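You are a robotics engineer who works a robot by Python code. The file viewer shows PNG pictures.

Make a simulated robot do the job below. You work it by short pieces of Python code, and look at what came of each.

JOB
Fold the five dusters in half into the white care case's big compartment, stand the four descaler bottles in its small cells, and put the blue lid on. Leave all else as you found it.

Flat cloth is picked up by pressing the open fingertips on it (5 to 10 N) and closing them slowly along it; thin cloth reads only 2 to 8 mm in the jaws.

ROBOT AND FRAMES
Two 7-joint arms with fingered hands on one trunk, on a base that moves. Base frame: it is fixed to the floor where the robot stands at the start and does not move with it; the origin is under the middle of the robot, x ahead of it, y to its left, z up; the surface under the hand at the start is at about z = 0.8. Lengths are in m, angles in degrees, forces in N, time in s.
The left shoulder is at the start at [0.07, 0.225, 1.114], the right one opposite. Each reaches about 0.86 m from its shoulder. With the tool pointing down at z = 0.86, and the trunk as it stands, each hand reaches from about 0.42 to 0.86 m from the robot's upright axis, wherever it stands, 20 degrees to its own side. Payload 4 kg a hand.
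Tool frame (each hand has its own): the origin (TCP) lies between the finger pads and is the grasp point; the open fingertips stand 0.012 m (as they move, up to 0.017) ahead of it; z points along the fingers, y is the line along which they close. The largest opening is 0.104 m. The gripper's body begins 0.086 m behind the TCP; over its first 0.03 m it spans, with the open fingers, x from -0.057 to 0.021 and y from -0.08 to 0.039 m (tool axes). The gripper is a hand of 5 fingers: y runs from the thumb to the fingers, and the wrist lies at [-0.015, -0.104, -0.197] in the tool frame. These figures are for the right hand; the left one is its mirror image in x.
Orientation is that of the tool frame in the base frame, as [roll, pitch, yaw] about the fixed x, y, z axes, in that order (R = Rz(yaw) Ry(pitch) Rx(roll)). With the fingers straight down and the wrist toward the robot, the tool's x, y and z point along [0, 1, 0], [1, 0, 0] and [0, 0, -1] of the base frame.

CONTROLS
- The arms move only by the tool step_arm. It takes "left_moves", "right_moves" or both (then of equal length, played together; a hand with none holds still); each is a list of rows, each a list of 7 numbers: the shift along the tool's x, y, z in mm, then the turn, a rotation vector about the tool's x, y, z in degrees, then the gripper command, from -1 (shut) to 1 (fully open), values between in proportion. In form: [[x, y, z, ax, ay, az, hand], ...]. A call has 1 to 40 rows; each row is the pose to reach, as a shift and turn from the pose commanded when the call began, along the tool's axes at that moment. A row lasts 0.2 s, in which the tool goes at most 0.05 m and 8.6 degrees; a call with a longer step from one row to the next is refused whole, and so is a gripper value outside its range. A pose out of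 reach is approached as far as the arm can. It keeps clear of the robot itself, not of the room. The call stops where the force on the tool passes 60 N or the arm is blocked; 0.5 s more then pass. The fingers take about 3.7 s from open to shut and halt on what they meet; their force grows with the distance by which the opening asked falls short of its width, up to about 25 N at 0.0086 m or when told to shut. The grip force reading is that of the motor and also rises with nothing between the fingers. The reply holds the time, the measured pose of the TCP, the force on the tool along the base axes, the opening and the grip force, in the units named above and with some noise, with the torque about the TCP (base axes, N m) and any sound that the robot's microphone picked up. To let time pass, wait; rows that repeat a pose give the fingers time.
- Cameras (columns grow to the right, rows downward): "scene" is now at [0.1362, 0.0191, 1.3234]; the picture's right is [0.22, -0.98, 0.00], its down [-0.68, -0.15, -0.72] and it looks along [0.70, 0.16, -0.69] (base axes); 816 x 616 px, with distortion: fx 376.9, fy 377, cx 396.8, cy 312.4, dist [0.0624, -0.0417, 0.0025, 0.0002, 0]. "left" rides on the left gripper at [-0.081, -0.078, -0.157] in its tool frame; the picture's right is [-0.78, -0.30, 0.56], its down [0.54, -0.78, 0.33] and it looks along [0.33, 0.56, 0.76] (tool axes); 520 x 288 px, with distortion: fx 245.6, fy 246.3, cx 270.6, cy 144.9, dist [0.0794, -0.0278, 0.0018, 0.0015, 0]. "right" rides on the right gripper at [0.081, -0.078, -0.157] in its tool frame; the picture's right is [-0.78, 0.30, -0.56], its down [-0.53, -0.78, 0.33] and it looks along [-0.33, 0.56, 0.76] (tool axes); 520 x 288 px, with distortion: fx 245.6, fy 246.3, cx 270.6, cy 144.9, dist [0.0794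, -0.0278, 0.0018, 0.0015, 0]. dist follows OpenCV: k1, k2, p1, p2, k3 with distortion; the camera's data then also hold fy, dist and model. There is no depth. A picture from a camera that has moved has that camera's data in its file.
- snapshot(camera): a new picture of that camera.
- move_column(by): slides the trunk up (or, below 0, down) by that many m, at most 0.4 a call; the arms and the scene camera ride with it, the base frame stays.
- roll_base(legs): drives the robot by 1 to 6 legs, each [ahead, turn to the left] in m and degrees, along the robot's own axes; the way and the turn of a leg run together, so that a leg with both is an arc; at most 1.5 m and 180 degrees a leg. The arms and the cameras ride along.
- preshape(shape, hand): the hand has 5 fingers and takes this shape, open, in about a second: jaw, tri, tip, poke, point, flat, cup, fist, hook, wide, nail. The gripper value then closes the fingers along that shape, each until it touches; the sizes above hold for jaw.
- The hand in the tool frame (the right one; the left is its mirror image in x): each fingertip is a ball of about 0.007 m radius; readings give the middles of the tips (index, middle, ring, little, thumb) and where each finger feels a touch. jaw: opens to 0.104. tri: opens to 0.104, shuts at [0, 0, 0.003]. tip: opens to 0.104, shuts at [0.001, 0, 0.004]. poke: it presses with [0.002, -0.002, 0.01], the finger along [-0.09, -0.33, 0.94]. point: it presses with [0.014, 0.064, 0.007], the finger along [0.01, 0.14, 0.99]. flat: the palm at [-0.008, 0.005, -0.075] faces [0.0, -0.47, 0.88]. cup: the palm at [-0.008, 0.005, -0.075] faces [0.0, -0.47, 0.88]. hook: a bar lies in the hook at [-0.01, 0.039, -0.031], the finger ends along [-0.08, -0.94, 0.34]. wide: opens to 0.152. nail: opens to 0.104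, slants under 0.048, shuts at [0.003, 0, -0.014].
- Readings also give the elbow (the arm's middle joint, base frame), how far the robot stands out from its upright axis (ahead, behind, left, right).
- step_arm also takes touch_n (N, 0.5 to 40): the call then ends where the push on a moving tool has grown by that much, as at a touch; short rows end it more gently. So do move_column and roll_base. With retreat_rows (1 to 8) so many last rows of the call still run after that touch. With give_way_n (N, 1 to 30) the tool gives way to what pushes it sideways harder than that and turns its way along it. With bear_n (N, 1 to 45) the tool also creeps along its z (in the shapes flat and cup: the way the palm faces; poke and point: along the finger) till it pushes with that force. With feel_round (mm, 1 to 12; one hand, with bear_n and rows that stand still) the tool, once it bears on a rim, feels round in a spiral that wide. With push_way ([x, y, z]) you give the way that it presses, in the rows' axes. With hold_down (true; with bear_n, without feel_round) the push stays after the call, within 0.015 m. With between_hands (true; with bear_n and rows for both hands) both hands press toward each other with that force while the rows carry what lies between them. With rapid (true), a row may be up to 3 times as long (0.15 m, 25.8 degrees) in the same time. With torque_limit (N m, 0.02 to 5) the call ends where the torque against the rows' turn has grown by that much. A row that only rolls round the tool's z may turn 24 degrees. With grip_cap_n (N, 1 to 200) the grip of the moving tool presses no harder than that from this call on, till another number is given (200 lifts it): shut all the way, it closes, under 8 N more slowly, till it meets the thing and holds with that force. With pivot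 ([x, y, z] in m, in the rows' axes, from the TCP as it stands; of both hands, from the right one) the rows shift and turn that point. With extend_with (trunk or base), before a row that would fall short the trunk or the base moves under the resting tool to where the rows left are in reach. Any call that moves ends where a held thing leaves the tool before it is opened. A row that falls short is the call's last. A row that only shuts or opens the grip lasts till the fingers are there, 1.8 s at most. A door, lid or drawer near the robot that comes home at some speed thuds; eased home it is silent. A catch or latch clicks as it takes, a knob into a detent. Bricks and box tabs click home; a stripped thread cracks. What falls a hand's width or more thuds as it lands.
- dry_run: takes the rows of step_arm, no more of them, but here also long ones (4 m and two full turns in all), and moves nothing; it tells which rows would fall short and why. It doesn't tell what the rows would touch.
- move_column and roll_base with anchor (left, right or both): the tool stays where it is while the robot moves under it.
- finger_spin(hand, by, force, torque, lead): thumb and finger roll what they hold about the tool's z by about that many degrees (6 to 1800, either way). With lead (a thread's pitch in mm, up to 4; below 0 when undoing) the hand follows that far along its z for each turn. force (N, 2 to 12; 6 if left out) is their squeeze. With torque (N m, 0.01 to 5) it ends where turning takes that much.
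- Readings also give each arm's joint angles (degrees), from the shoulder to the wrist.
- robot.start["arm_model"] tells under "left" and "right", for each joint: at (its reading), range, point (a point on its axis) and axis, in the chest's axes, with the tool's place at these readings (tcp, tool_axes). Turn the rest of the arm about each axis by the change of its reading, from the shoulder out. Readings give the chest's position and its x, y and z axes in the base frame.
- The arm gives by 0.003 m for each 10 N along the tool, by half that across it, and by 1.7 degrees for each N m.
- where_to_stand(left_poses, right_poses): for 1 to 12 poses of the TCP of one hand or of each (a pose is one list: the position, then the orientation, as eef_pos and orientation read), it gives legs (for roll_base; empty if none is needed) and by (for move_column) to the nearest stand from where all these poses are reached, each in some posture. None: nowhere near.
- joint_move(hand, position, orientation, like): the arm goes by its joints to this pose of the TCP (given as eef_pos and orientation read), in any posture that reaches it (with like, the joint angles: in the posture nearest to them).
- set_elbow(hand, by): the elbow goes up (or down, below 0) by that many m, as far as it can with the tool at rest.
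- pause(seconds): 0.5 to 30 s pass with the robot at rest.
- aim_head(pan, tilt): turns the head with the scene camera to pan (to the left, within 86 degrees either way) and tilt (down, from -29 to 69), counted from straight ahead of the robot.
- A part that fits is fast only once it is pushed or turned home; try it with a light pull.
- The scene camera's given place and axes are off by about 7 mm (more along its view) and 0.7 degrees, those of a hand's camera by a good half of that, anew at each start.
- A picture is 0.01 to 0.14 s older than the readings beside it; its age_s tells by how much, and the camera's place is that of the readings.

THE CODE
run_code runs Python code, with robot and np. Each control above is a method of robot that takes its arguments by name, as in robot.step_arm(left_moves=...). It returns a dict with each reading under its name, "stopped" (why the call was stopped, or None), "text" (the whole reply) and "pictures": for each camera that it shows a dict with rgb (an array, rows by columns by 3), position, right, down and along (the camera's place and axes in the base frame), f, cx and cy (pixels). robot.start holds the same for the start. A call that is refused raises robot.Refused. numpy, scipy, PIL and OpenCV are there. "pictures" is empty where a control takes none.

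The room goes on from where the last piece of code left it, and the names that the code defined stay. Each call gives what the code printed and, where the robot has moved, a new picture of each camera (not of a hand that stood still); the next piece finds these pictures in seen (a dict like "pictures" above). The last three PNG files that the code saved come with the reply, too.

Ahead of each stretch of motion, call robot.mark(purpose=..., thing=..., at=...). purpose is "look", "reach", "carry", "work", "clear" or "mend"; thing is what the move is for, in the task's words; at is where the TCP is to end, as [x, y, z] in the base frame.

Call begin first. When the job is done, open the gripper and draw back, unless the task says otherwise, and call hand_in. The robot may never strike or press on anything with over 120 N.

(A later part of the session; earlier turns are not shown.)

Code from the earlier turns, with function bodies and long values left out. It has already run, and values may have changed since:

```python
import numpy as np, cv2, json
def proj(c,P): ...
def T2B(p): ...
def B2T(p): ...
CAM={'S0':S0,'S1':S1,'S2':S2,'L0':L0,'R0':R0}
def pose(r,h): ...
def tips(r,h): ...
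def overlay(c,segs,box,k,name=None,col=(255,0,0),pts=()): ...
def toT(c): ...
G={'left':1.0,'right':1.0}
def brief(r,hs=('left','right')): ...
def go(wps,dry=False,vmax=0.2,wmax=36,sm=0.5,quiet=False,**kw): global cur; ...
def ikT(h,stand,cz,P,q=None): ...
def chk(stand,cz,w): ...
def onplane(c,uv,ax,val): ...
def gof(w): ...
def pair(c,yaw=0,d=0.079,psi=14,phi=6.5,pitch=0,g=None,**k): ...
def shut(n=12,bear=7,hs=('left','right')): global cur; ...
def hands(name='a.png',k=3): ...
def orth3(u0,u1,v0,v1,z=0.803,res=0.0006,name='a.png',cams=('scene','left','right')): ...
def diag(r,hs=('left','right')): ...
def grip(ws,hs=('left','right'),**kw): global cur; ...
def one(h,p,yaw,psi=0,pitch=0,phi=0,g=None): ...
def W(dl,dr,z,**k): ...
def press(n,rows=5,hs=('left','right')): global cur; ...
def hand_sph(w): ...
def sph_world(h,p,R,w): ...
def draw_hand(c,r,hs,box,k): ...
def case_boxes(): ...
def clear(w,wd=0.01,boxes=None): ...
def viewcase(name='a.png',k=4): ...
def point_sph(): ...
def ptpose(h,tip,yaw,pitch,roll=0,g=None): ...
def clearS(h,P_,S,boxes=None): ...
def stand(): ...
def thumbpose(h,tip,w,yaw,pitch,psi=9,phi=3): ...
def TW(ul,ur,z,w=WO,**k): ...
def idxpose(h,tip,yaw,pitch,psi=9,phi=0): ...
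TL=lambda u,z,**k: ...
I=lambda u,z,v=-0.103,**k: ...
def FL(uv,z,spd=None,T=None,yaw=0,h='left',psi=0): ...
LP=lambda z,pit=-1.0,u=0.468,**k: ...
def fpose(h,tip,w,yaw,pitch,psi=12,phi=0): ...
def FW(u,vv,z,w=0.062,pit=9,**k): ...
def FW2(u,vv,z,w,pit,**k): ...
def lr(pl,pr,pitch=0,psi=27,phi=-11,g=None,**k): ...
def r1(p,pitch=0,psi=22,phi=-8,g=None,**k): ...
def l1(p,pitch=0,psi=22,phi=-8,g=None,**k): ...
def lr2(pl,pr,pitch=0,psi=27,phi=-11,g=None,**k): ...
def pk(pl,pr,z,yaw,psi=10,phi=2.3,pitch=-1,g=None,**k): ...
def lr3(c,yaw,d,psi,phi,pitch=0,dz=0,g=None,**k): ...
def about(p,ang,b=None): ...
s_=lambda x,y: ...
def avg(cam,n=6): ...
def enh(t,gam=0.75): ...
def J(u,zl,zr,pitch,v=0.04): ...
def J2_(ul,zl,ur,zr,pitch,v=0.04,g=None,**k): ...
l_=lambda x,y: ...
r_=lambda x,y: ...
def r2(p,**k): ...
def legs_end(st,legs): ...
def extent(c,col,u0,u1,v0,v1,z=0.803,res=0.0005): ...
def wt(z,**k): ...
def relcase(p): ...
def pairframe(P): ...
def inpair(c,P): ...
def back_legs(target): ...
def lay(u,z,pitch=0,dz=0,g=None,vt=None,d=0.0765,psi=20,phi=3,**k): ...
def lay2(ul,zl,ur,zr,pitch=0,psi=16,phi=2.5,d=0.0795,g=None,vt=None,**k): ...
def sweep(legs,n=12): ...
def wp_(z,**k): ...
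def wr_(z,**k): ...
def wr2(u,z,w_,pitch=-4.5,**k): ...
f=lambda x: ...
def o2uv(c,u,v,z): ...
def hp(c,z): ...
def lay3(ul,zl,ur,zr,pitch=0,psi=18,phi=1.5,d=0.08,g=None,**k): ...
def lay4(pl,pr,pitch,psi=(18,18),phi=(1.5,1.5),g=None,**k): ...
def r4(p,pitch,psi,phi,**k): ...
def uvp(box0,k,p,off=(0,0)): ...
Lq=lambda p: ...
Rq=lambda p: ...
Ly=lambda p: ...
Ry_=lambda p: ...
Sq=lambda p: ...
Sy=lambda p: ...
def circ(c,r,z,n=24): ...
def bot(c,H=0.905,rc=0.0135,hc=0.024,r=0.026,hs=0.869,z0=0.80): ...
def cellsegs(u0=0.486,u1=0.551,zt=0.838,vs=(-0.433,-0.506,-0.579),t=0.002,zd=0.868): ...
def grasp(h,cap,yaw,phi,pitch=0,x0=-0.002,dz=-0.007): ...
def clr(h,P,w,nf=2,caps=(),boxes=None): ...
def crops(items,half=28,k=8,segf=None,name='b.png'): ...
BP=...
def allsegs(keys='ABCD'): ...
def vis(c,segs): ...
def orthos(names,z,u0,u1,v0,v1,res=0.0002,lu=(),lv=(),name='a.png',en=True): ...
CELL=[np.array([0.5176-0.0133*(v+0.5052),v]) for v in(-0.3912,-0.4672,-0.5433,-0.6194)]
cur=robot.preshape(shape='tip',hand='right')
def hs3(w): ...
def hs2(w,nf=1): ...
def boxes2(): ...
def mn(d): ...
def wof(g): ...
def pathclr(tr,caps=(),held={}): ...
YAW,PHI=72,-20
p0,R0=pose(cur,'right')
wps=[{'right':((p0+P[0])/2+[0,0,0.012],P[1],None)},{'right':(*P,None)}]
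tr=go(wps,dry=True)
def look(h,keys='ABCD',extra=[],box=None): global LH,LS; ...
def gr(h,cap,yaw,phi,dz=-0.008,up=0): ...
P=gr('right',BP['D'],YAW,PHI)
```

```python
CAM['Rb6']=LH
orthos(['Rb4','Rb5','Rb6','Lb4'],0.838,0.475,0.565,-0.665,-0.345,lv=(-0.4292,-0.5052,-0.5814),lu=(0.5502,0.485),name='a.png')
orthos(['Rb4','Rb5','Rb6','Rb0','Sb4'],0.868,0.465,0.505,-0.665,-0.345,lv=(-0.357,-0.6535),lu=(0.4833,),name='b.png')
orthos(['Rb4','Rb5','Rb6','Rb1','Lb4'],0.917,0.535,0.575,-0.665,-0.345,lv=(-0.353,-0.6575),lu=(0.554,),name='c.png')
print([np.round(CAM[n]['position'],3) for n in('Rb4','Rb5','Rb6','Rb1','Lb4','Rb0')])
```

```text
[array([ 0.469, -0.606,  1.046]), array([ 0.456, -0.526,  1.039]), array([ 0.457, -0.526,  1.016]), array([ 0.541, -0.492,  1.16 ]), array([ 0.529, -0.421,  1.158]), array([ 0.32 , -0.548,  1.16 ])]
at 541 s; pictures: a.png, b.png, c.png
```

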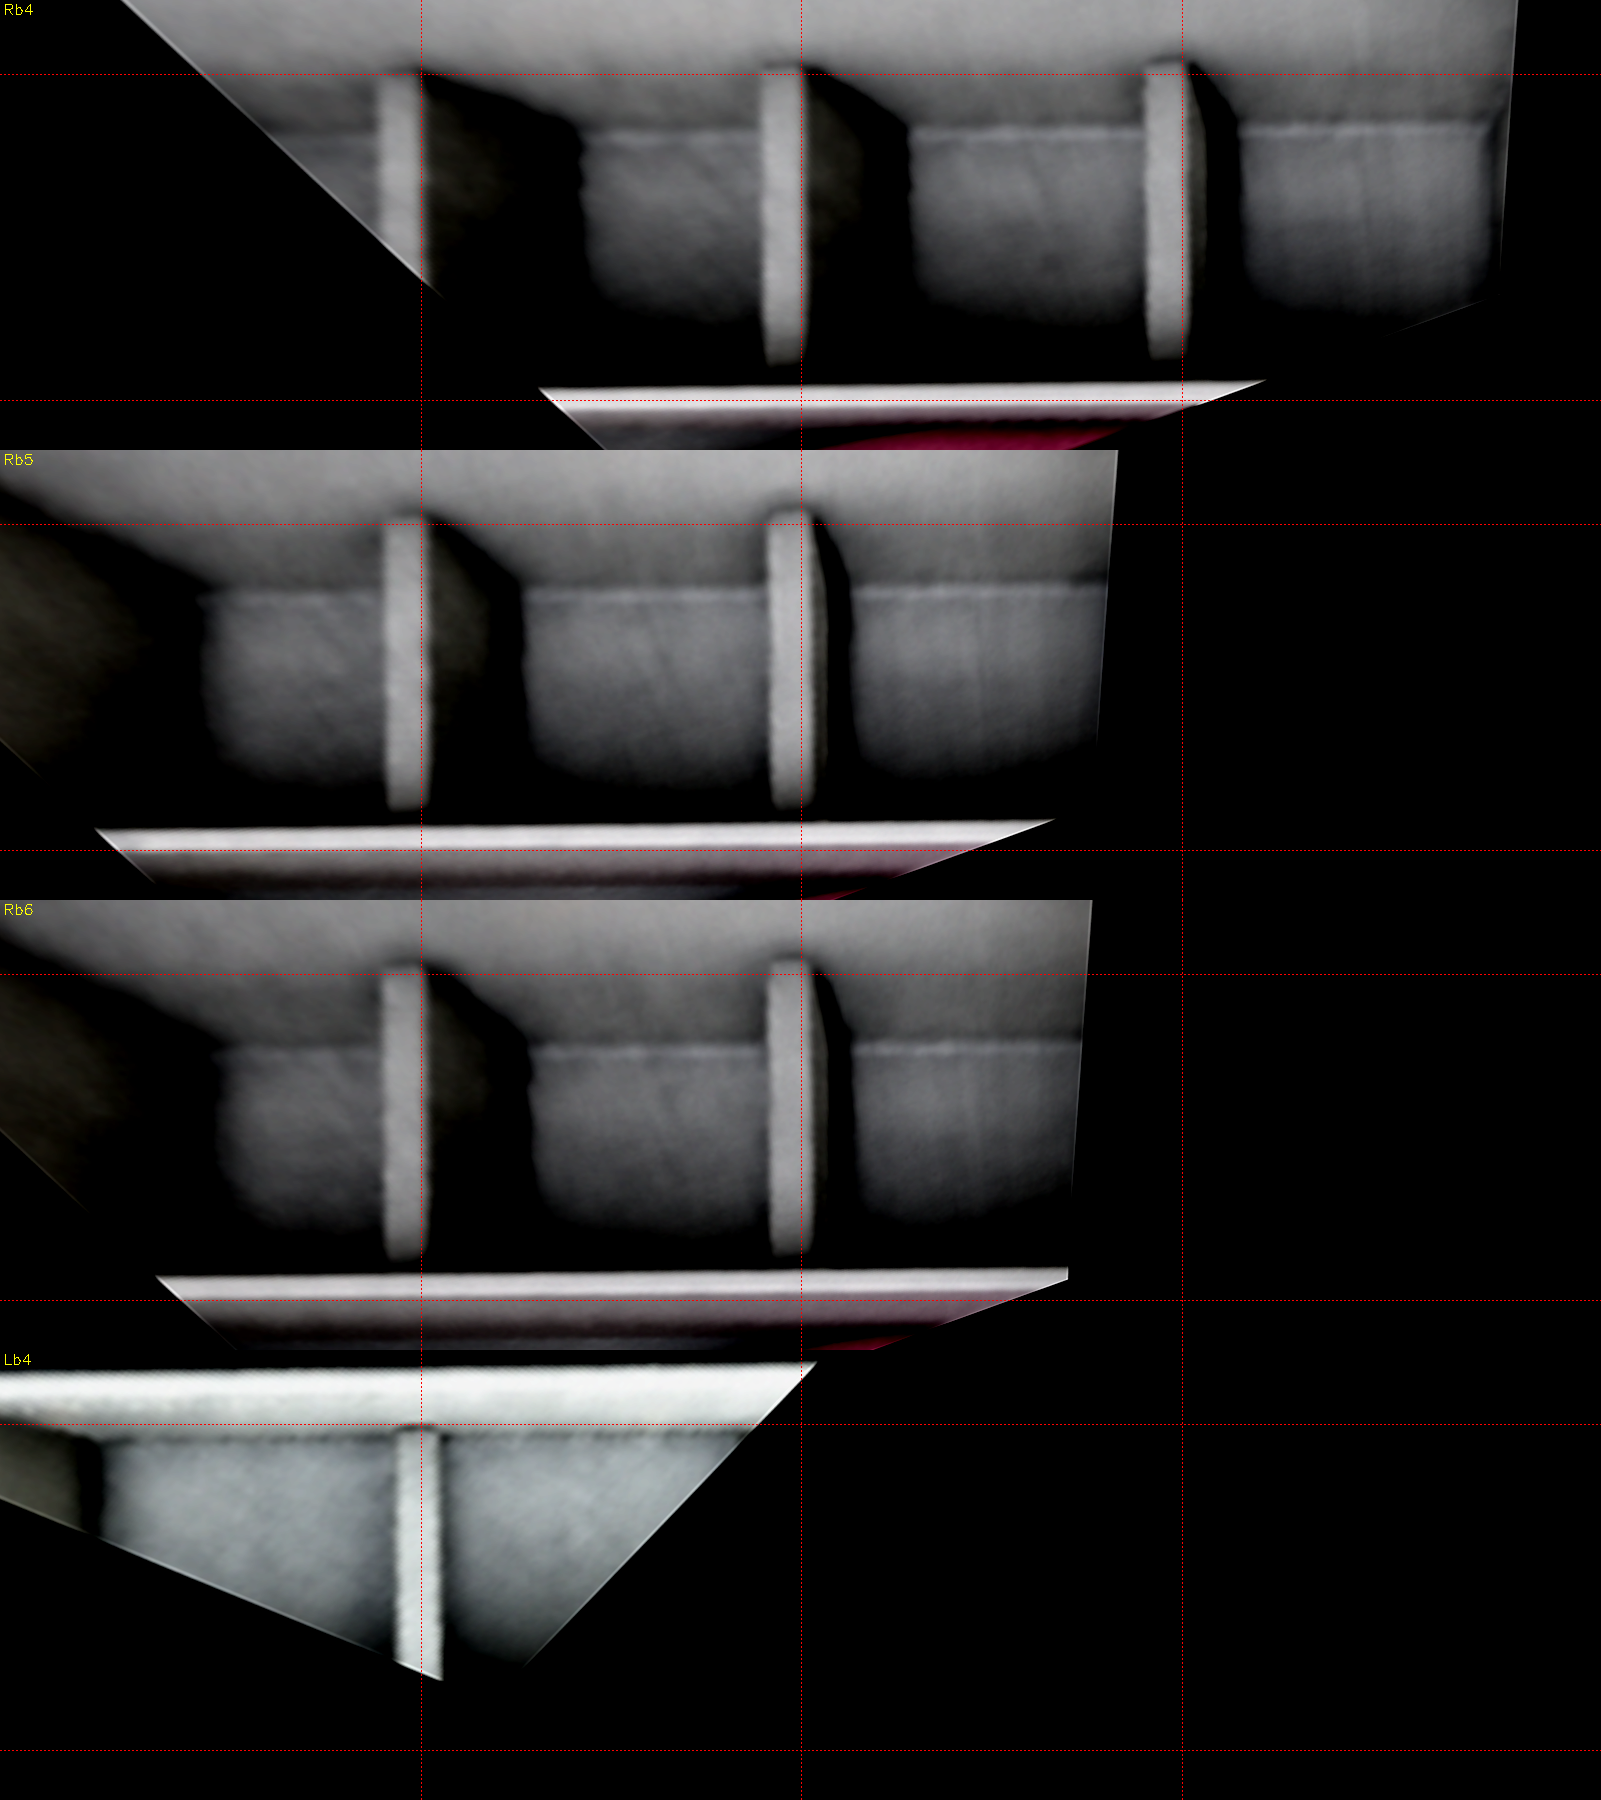

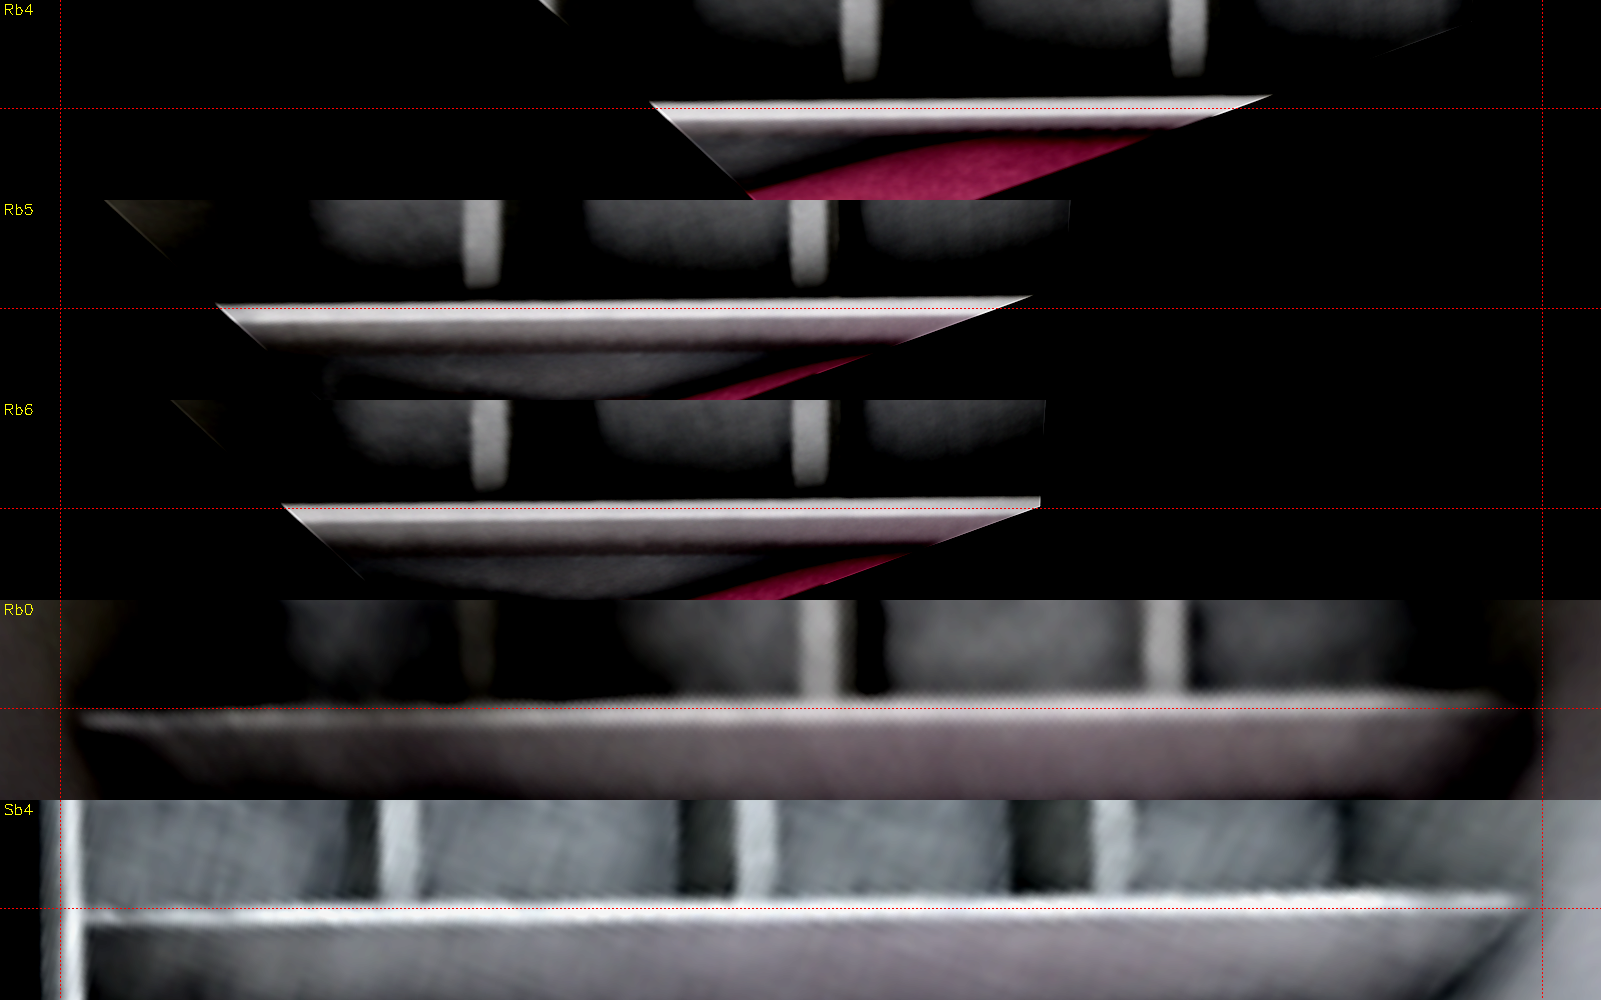

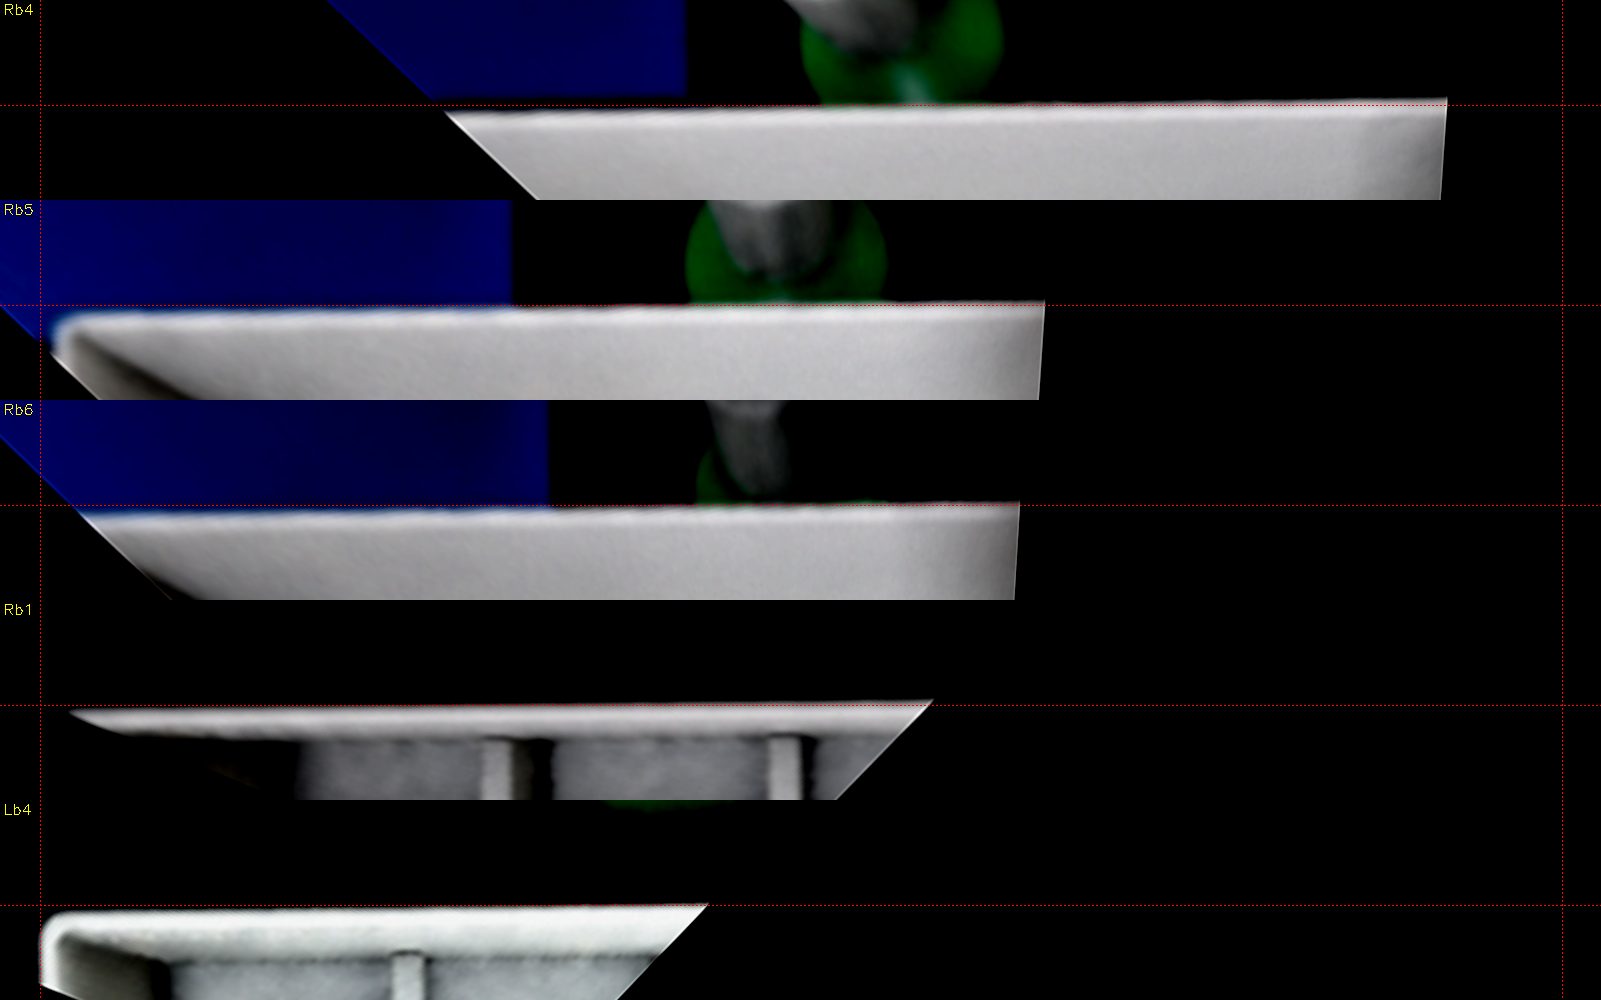

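```python
def heldcap(h,P=None):
    p,R=P if P is not None else pose(cur,h)
    return B2T(p+R@HOLD[h][0])+[0,0,HOLD[h][1]]
def sethold(h,ztop=0.898):
    t=[x for x in cur[h+'_touch'] if x is not None];m=np.mean([t[0],t[-1]],0);p,R=pose(cur,h)
    HOLD[h]=(m,ztop-(p+R@m)[2]);print('hold',HOLD[h],heldcap(h))
HOLD={}
sethold('right')
def at(h,uv,zb,yaw,phi):
    """pose for the held bottle's axis at uv and its foot at height zb"""
    R=grasp(h,(0,0,0),yaw,phi)[1]
    return T2B(np.r_[uv[:2],zb+0.098-HOLD[h][1]])-R@HOLD[h][0],R
def botclr(h,tr,others=()):
    out={}
    ang=np.linspace(0,2*np.pi,36,endpoint=False)
    for i,(p,R,g) in enumerate(tr[h]):
        c=heldcap(h,(p,R));X=np.array([[c[0]+0.031*np.cos(a),c[1]+0.031*np.sin(a),z] for a in ang for z in np.linspace(c[2]-0.098,c[2]-0.035,8)]+[[c[0],c[1],c[2]-0.098]])
        B=dict(boxes2());B['far']=((0.5505,-0.658,0.8),(0.555,-0.353,0.917));B['div']=((0.481,-0.656,0.8),(0.485,-0.356,0.868))
        for n,(lo,hi) in B.items():
            v=np.linalg.norm(np.maximum(np.maximum(np.array(lo)-X,X-np.array(hi)),0),axis=1).min()
            if v<out.get(n,(9,))[0]: out[n]=(v,i)
        for j,o in enumerate(others):
            rr=np.linalg.norm(X[:,:2]-o[:2],axis=1)
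            v=np.minimum(np.hypot(np.maximum(rr-0.016,0),np.maximum(X[:,2]-o[2],0)),np.hypot(np.maximum(rr-0.031,0),np.maximum(X[:,2]-(o[2]-0.028),0))).min()
            if v<out.get('b%d'%j,(9,))[0]: out['b%d'%j]=(v,i)
    return {k:(round(v*1000,1),i) for k,(v,i) in out.items() if v<0.04}
c0=heldcap('right');tg=CELL[1]+[0,0.001]
wps=[{'right':(*at('right',c0,0.82,YAW,PHI),None),'v':0.06},
     {'right':(*at('right',c0+[-0.002,0,0],0.915,YAW,PHI),None)},
     {'right':(*at('right',c0*0.75+np.r_[tg,0]*0.25,0.94,YAW,PHI),None)},
     {'right':(*at('right',tg+[0.002,0],0.94,YAW,PHI),None)},
     {'right':(*at('right',tg+[-0.007,0],0.92,YAW,PHI),None),'v':0.08},
     {'right':(*at('right',tg+[-0.003,0],0.895,YAW,PHI),None),'v':0.06},
     {'right':(*at('right',tg+[-0.001,0],0.874,YAW,PHI),None),'v':0.05}]
tr=go(wps,dry=True,vmax=0.12);print(G,pathclr(tr),botclr('right',tr))
print(np.round([heldcap('right',t[:2])-[0,0,0.098] for t in tr['right']],3))
```

```text
hold (array([-0.0004, -0.0006,  0.0037]), np.float64(0.008198719638584873)) [ 0.6079 -0.4921  0.898 ]
18 rows; every row is in reach
right fingertips at the last pose, as now bent (base frame): [[0.643, -0.242, 0.964], [0.632, -0.264, 1.023], [0.645, -0.268, 1.035], [0.653, -0.267, 1.044], [0.644, -0.282, 0.964]]
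{'left': 0.15384615384615402, 'right': -1} {'rfar': (18, 0), 'hands': (26, 10)} {'far': (np.float64(3.4), 17), 'div': (np.float64(6.0), 17)}
[[ 0.608 -0.492  0.803]
 [ 0.608 -0.492  0.81 ]
 [ 0.608 -0.492  0.825]
 [ 0.607 -0.492  0.846]
 [ 0.607 -0.492  0.87 ]
 [ 0.606 -0.492  0.894]
 [ 0.6   -0.49   0.915]
 [ 0.587 -0.486  0.931]
 [ 0.568 -0.481  0.939]
 [ 0.546 -0.474  0.94 ]
 [ 0.527 -0.469  0.936]
 [ 0.515 -0.466  0.927]
 [ 0.512 -0.466  0.915]
 [ 0.513 -0.466  0.903]
 [ 0.514 -0.466  0.892]
 [ 0.515 -0.466  0.882]
 [ 0.516 -0.466  0.876]
 [ 0.516 -0.466  0.874]]
at 541 s; pictures: scene
```

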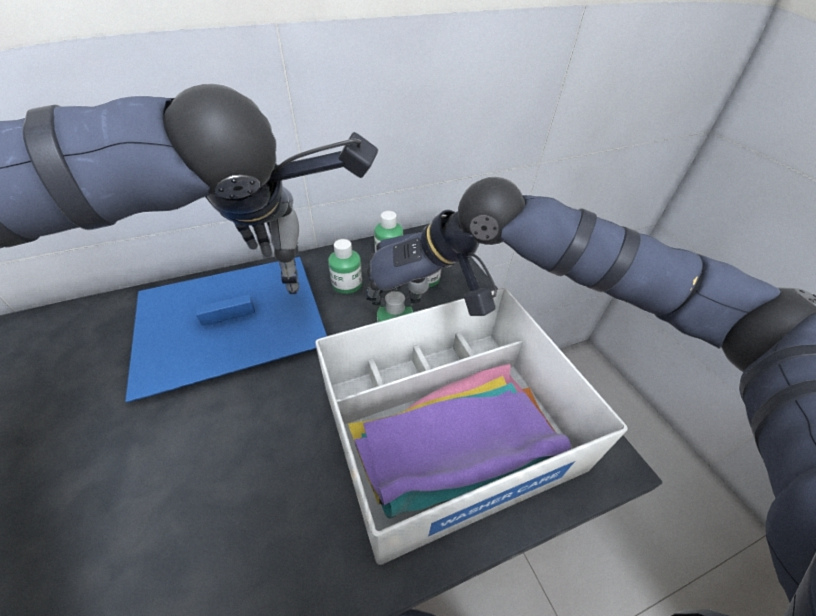

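```python
robot.mark(purpose='carry',thing='first descaler bottle',at=[float(x) for x in at('right',tg,0.804,YAW,PHI)[0]])
wps=wps[:4]+[{'right':(*at('right',tg+[-0.005,0],0.928,YAW,PHI),None),'v':0.08}]
go(wps,vmax=0.12)
def heldsegs(h):
    c=heldcap(h);return circ(c,0.016,c[2])+circ(c,0.031,c[2]-0.04)+circ(c,0.031,c[2]-0.098)
def cellsegs2():
    s=[];k=0.0133
    P=lambda u,v,z:np.array([u-k*(v+0.5052),v+k*(u-0.518),z])
    for v in(-0.4288,-0.5048,-0.5808):
        for dv in(-0.004,0.004): s.append((P(0.485,v+dv,0.838),P(0.5505,v+dv,0.838)))
    for u in(0.481,0.485): s.append((P(u,-0.357,0.868),P(u,-0.653,0.868)))
    s.append((P(0.5505,-0.357,0.804),P(0.5505,-0.653,0.804)))
    s.append((P(0.554,-0.353,0.917),P(0.554,-0.657,0.917)))
    for v in(-0.353,-0.657): s.append((P(0.307,v,0.917),P(0.554,v,0.917)))
    return s
def allsegs(keys='ABCD'):
    s=cellsegs2()
    for k in keys: s+=bot(BP[k],BP[k][2],0.016,0.024,0.031,BP[k][2]-0.04,z0=BP[k][2]-0.098)
    return s
look('right','ABC',heldsegs('right'));diag(cur,['right'])
L=avg('left',3);overlay(L,vis(L,allsegs('ABC')+heldsegs('right')),(0,0,520,288),3,'c.png')
```

```text
t 543.9 stopped None base [ 0.067 -0.304] -5.2 chest 1.1138
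  right [ 0.5106 -0.4651  1.0207] rpy(T) [-19.8   0.   72. ] F [-0.5 -1.4 -2.5] w 0.0276 gf 15.3 q [78.4, 51.7, -55.9, 125.9, 85.0, -75.3, -11.4] elb [ 0.31 -0.8   1.08]
   right joints allow a turn about the tool's z of: [150.0, -120.0] | right_touch: [[-0.0004, 0.015, 0.0045], -, -, -, [-0.0018, -0.0165, 0.0021]]
   right z 1.0207 w 0.0276 gf 15.3 Ftool [ 0.9 -1.5  2.3] Mtool [-0.48 -0.05 -0.23] tip z [1.0176 1.0791 1.0913 1.0996 1.0184] y [ 0.019  -0.002  -0.0039 -0.0057 -0.021 ] [[-0.0004, 0.015, 0.0045], None, None, None, [-0.0018, -0.0165, 0.0021]]
at 544 s; pictures: scene, right, a.png, b.png, c.png
```

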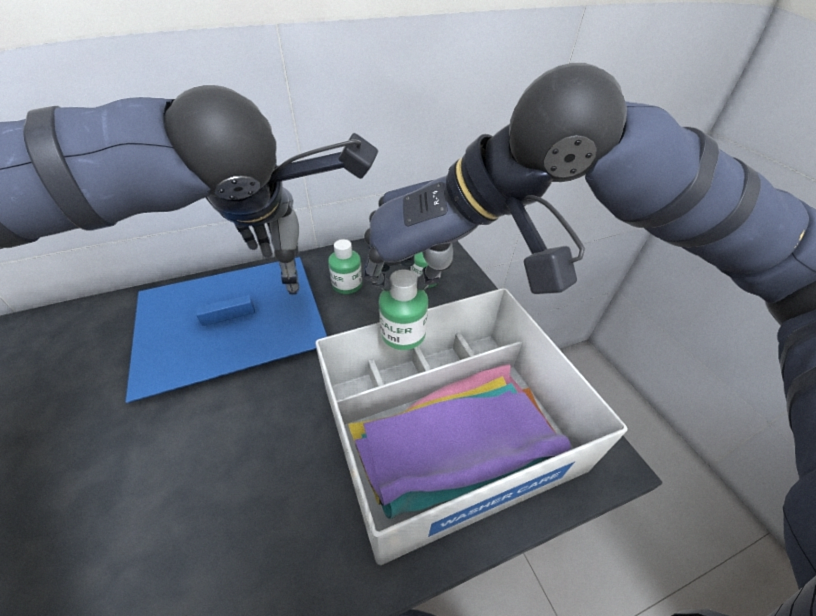

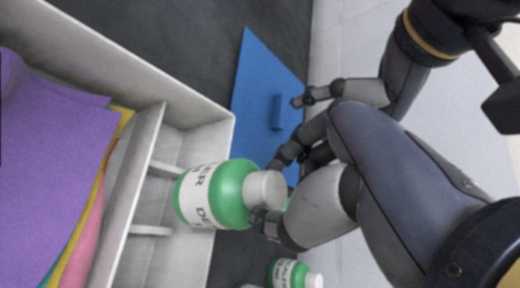

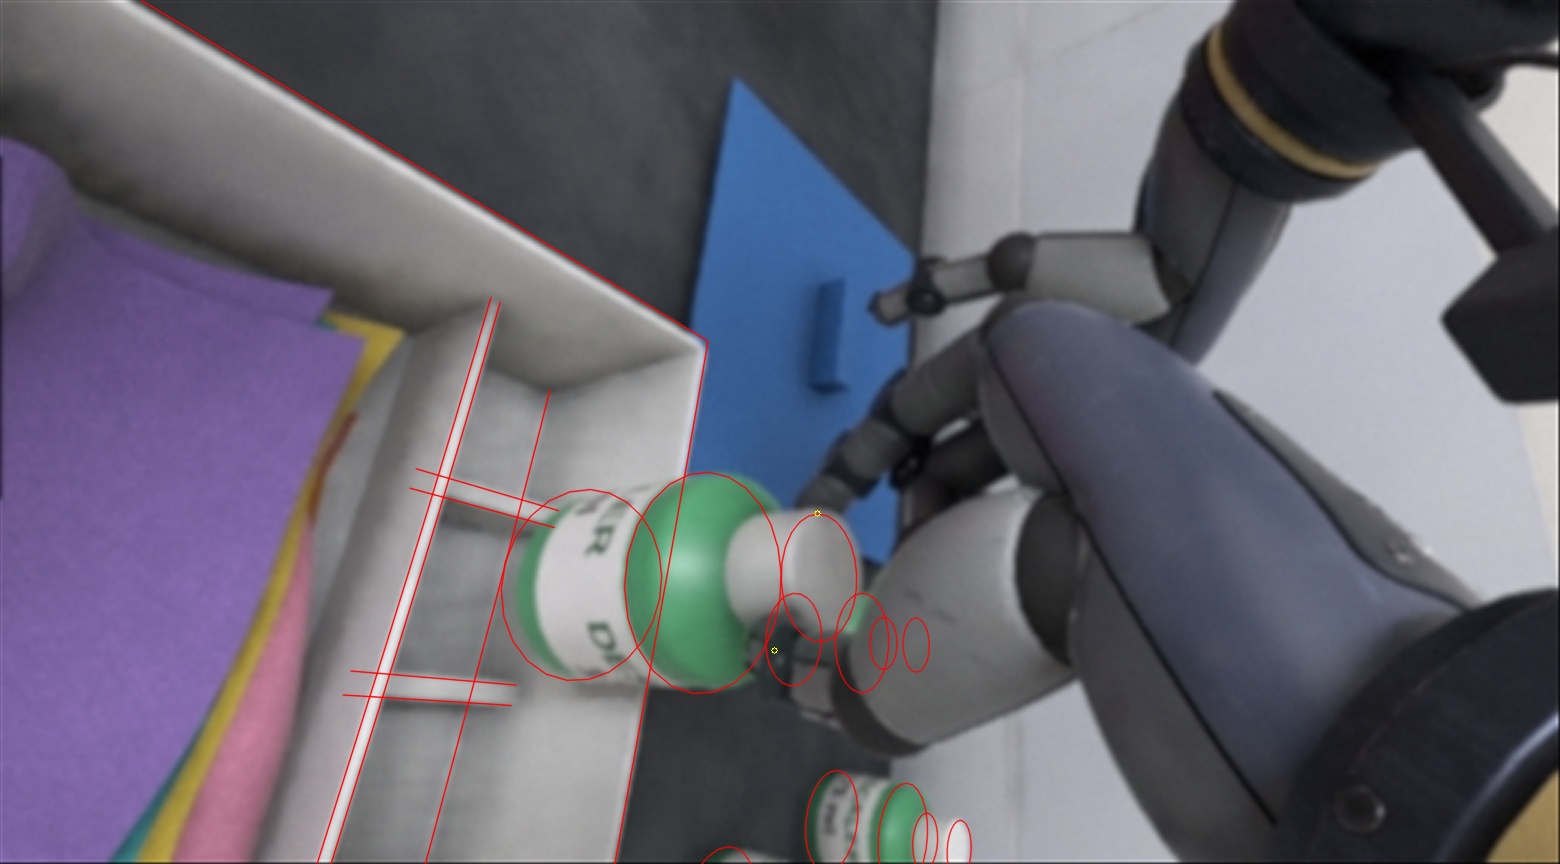

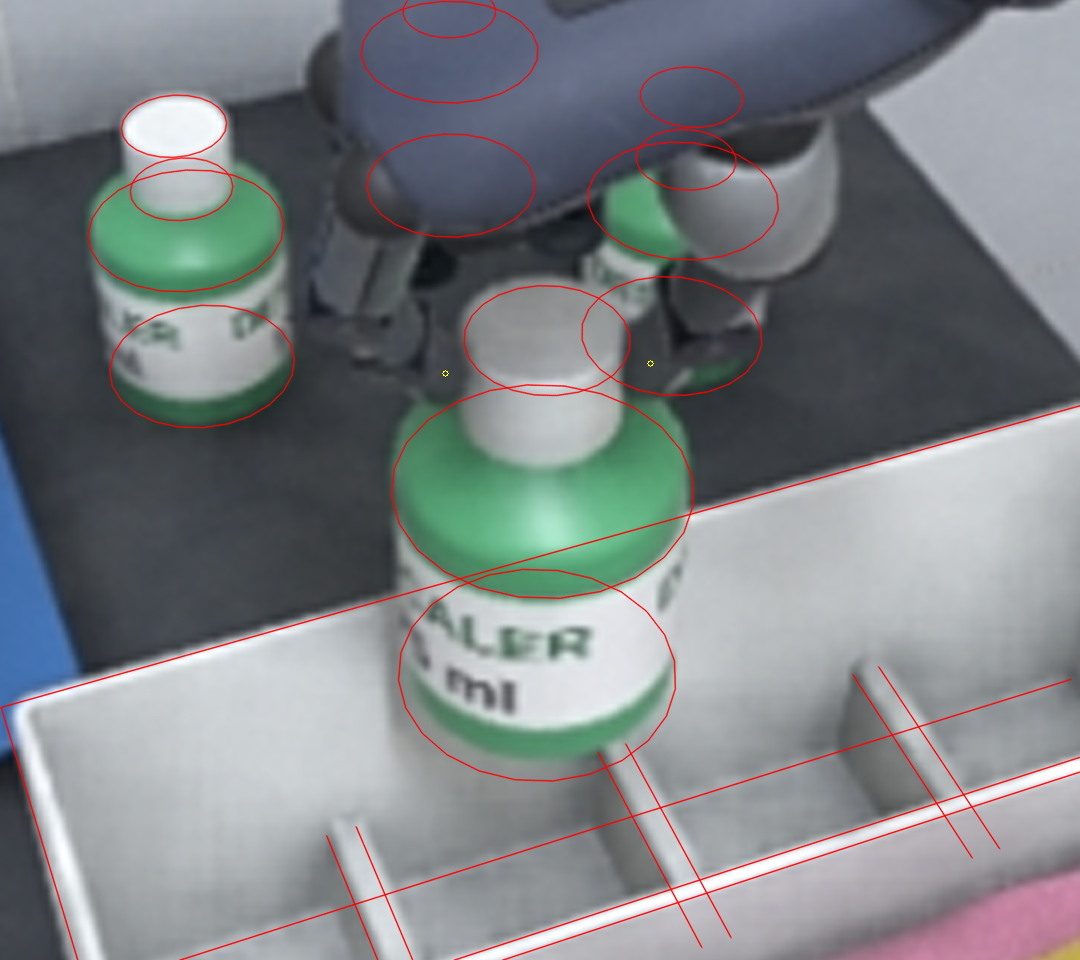

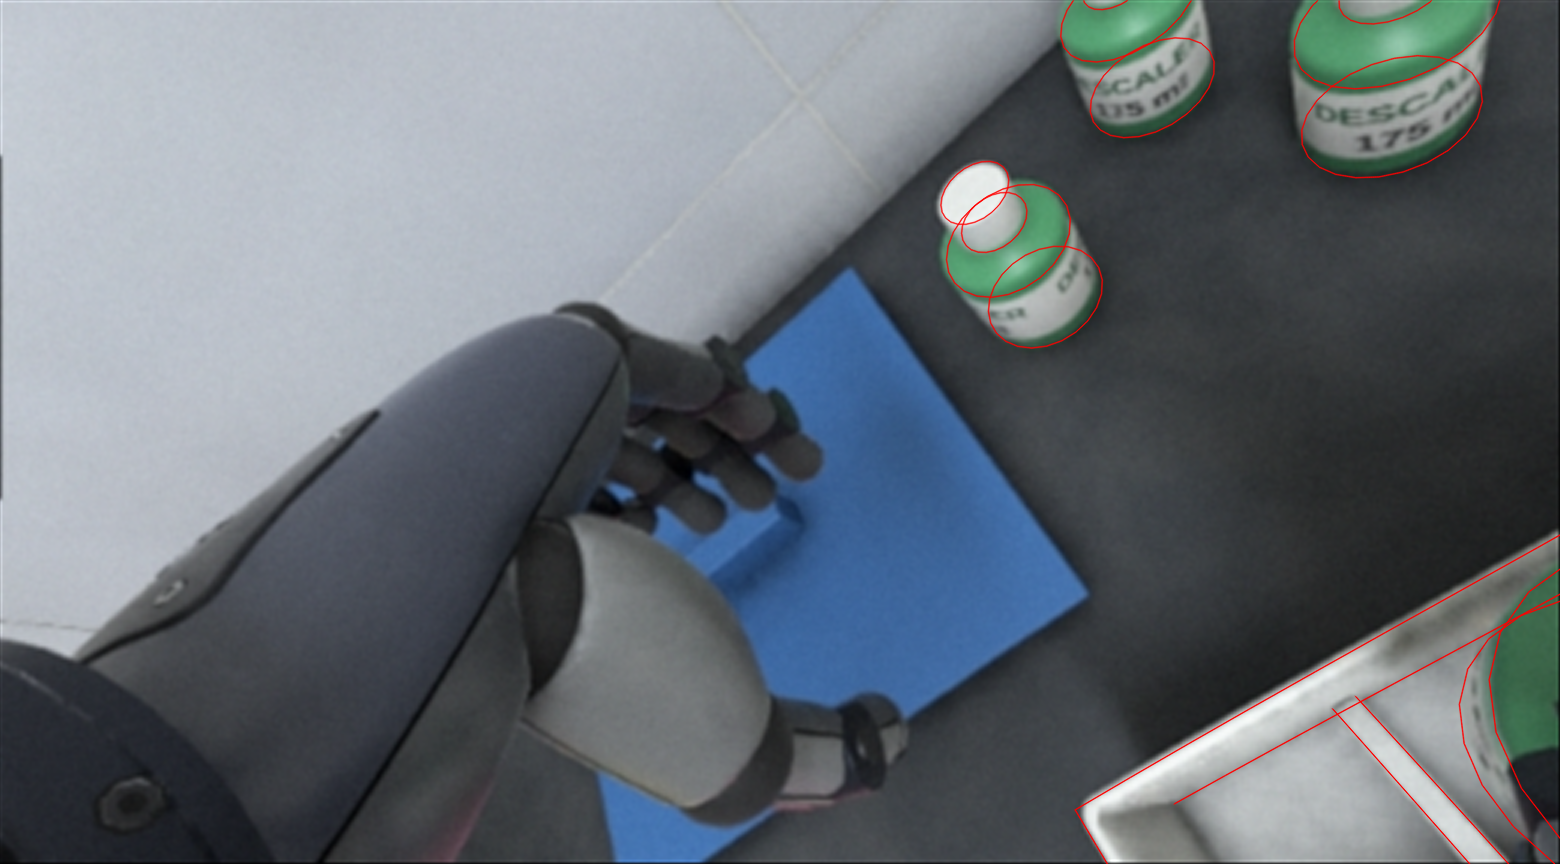

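```python
from scipy.optimize import least_squares
from scipy.ndimage import map_coordinates
def labeledge(c,ctr,z,r=0.031,span=0.007,amax=62,up_white=True):
    im=c['rgb'].astype(float);g=(im[...,1]-im[...,0])/(im.sum(2)/3+10)
    a0=np.arctan2(c['position'][1]-ctr[1],c['position'][0]-ctr[0]);out=[]
    for a in a0+np.radians(np.arange(-amax,amax+1,6)):
        zs=np.linspace(z-span,z+span,57);P=np.c_[np.full(57,ctr[0]+r*np.cos(a)),np.full(57,ctr[1]+r*np.sin(a)),zs]
        q=proj(c,P)
        if q.min()<2 or q[:,0].max()>g.shape[1]-3 or q[:,1].max()>g.shape[0]-3: continue
        lum=map_coordinates(im[...,0],[q[:,1],q[:,0]],order=1);gg=map_coordinates(g,[q[:,1],q[:,0]],order=1)
        d=np.gradient(cv2.GaussianBlur(lum[None],(0,0),2)[0])*(1 if up_white else -1)
        i=int(np.argmax(d[3:-3]))+3
        if (gg[:i].max() if up_white else gg[i:].max())<0.2 or d[i]<0.7: continue
        w=np.clip(d[max(i-8,0):i+9]-0.5*d[i],0,None);j=(np.arange(max(i-8,0),min(i+9,57))*w).sum()/w.sum()
        out.append([np.interp(j,np.arange(57),q[:,0]),np.interp(j,np.arange(57),q[:,1])])
    return np.array(out)
def fitcirc(c,uv,z,r,c0):
    X=onplane(c,uv,2,z)[:,:2]
    s=least_squares(lambda x:(np.linalg.norm(X-x,axis=1)-r)*1000,c0[:2],loss='soft_l1',f_scale=0.3)
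    return np.round(s.x,4),round(float(np.std(s.fun)),2),len(X)
for n,k in(('Lb1','A'),('Rb1','A'),('Sb2','A'),('Lb1','C'),('Lb1','B'),('Sb2','C'),('Sb4','B')):
    uv=labeledge(CAM[n],BP[k],0.81)
    if len(uv)>5: print(n,k,BP[k][:2],[ (z,*fitcirc(CAM[n],uv,z,0.031,BP[k])) for z in(0.808,0.810,0.812)])
c=heldcap('right');zb=c[2]-0.098;print('held',c)
for cam in(LH,LS):
    uv=labeledge(cam,c+[0.003,0,0],zb+0.01)
    print([ (z,*fitcirc(cam,uv,zb+z,0.031,c)) for z in(0.008,0.010,0.012)])
```

```text
Lb1 A [ 0.778  -0.4505] [(0.808, array([ 0.7803, -0.4501]), 0.49, 20), (0.81, array([ 0.7791, -0.45  ]), 0.47, 20), (0.812, array([ 0.7778, -0.4499]), 0.45, 20)]
Rb1 A [ 0.778  -0.4505] [(0.808, array([ 0.7782, -0.4508]), 0.24, 18), (0.81, array([ 0.777, -0.451]), 0.23, 18), (0.812, array([ 0.7759, -0.4512]), 0.22, 18)]
Sb2 A [ 0.778  -0.4505] [(0.808, array([ 0.7826, -0.4518]), 0.35, 21), (0.81, array([ 0.7805, -0.4514]), 0.35, 21), (0.812, array([ 0.7784, -0.451 ]), 0.34, 21)]
Lb1 C [ 0.738 -0.606] [(0.808, array([ 0.7416, -0.6086]), 0.16, 21), (0.81, array([ 0.7406, -0.6077]), 0.14, 21), (0.812, array([ 0.7395, -0.6068]), 0.11, 21)]
Lb1 B [ 0.843 -0.563] [(0.808, array([ 0.8456, -0.5647]), 0.33, 21), (0.81, array([ 0.8439, -0.564 ]), 0.31, 21), (0.812, array([ 0.8423, -0.5632]), 0.3, 21)]
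Sb2 C [ 0.738 -0.606] [(0.808, array([ 0.7443, -0.6089]), 0.33, 13), (0.81, array([ 0.7422, -0.6079]), 0.32, 13), (0.812, array([ 0.7402, -0.607 ]), 0.32, 13)]
Sb4 B [ 0.843 -0.563] [(0.808, array([ 0.8469, -0.5648]), 0.57, 21), (0.81, array([ 0.8445, -0.564 ]), 0.57, 21), (0.812, array([ 0.8422, -0.5632]), 0.57, 21)]
held [ 0.512  -0.4662  1.0256]
[(0.008, array([ 0.5182, -0.4653]), 0.05, 16), (0.01, array([ 0.517 , -0.4656]), 0.04, 16), (0.012, array([ 0.5158, -0.4658]), 0.06, 16)]
[(0.008, array([ 0.5192, -0.4689]), 0.12, 18), (0.01, array([ 0.5178, -0.4682]), 0.12, 18), (0.012, array([ 0.5163, -0.4676]), 0.12, 18)]
at 544 s; pictures: none, as the robot has not moved
```

```python
for n,k in(('Lb1','A'),('Rb1','A'),('Sb2','A'),('Lb1','C'),('Sb2','C'),('Sb4','B')):
    uv=labeledge(CAM[n],BP[k],0.85,up_white=False)
    if len(uv)>5: print(n,k,BP[k][:2],[ (z,*fitcirc(CAM[n],uv,z,0.031,BP[k])) for z in(0.848,0.850,0.852)])
for cam in(LH,LS):
    uv=labeledge(cam,c+[0.002,0,0],zb+0.05,up_white=False)
    print([ (z,*fitcirc(cam,uv,zb+z,0.031,c)) for z in(0.048,0.050,0.052)])
uv=labeledge(LH,c+[0.003,0,0],zb+0.012)
print([(r,*fitcirc(LH,uv,zb+0.012,r,c)) for r in(0.029,0.03,0.031,0.032)])
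uv=labeledge(LS,c+[0.003,0,0],zb+0.012)
print([(r,*fitcirc(LS,uv,zb+0.012,r,c)) for r in(0.029,0.03,0.031,0.032)])
```

```text
Lb1 A [ 0.778  -0.4505] [(0.848, array([ 0.7816, -0.4501]), 0.26, 21), (0.85, array([ 0.7802, -0.45  ]), 0.25, 21), (0.852, array([ 0.7788, -0.4498]), 0.24, 21)]
Rb1 A [ 0.778  -0.4505] [(0.848, array([ 0.7797, -0.4497]), 0.3, 21), (0.85, array([ 0.7784, -0.4499]), 0.29, 21), (0.852, array([ 0.7771, -0.4501]), 0.28, 21)]
Sb2 A [ 0.778  -0.4505] [(0.848, array([ 0.7841, -0.4524]), 0.29, 21), (0.85, array([ 0.7818, -0.4519]), 0.29, 21), (0.852, array([ 0.7795, -0.4515]), 0.28, 21)]
Lb1 C [ 0.738 -0.606] [(0.848, array([ 0.7425, -0.6096]), 0.14, 20), (0.85, array([ 0.7413, -0.6085]), 0.11, 20), (0.852, array([ 0.74  , -0.6075]), 0.08, 20)]
Sb2 C [ 0.738 -0.606] [(0.848, array([ 0.7455, -0.6097]), 0.31, 21), (0.85, array([ 0.7433, -0.6086]), 0.3, 21), (0.852, array([ 0.7411, -0.6075]), 0.3, 21)]
Sb4 B [ 0.843 -0.563] [(0.848, array([ 0.8487, -0.5658]), 0.41, 21), (0.85, array([ 0.8461, -0.5649]), 0.4, 21), (0.852, array([ 0.8435, -0.564 ]), 0.39, 21)]
[(0.048, array([ 0.5188, -0.4639]), 0.1, 15), (0.05, array([ 0.5174, -0.4643]), 0.08, 15), (0.052, array([ 0.5159, -0.4647]), 0.07, 15)]
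[(0.048, array([ 0.5196, -0.4685]), 0.09, 20), (0.05, array([ 0.518 , -0.4678]), 0.09, 20), (0.052, array([ 0.5163, -0.4671]), 0.09, 20)]
[(0.029, array([ 0.5136, -0.4663]), 0.2, 16), (0.03, array([ 0.5147, -0.4661]), 0.09, 16), (0.031, array([ 0.5158, -0.4658]), 0.06, 16), (0.032, array([ 0.5169, -0.4656]), 0.16, 16)]
[(0.029, array([ 0.5141, -0.467 ]), 0.25, 18), (0.03, array([ 0.5152, -0.4674]), 0.13, 18), (0.031, array([ 0.5163, -0.4677]), 0.14, 18), (0.032, array([ 0.5174, -0.4681]), 0.25, 18)]
at 544 s; pictures: none, as the robot has not moved
```

```python
def shifthold(h,duv):
    p,R=pose(cur,h);HOLD[h]=(HOLD[h][0]+R.T@T2B([duv[0],duv[1],0]),HOLD[h][1])
shifthold('right',(0.0035,0))
tg=np.array([0.5170,-0.4662])
wps=[{'right':(*at('right',tg+[-0.002,0],0.90,YAW,PHI),None)},{'right':(*at('right',tg,0.876,YAW,PHI),None)},{'right':(*at('right',tg,0.846,YAW,PHI),None),'v':0.04}]
go(wps,vmax=0.06,touch_n=6)
def foot(h,cams):
    c=heldcap(h);zb=c[2]-0.098;print('model',np.round(c[:2],4),'foot z',round(zb,4))
    for cam in cams:
        o=[]
        for z,w in((0.012,True),(0.0525,False)):
            uv=labeledge(cam,c,zb+z,up_white=w)
            o.append(fitcirc(cam,uv,zb+z,0.031,c) if len(uv)>5 else None)
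        print('  ',o)
look('right','ABC',heldsegs('right'));foot('right',(LH,LS))
L=avg('left',3);overlay(L,vis(L,allsegs('ABC')+heldsegs('right')),(340,150,520,288),7,'c.png')
```

```text
t 547.7 stopped None base [ 0.067 -0.304] -5.2 chest 1.1138
  right [ 0.5129 -0.4654  0.9395] rpy(T) [-20.3   0.   72.1] F [-2.6 -1.  -1.7] w 0.028 gf 14.6 q [67.5, 54.3, -60.6, 128.8, 73.6, -66.8, -12.9] elb [ 0.29 -0.81  1.04]
   right joints allow a turn about the tool's z of: [80.0, -120.0] | right_touch: [[-0.0001, 0.0154, 0.0041], -, -, -, [0.0005, -0.0168, 0.0033]]
model [ 0.5177 -0.4664] foot z 0.8464
   [None, (array([ 0.5175, -0.4649]), 0.19, 19)]
   [None, (array([ 0.5177, -0.4671]), 0.23, 20)]
at 548 s; pictures: scene, right, a.png, b.png, c.png
```

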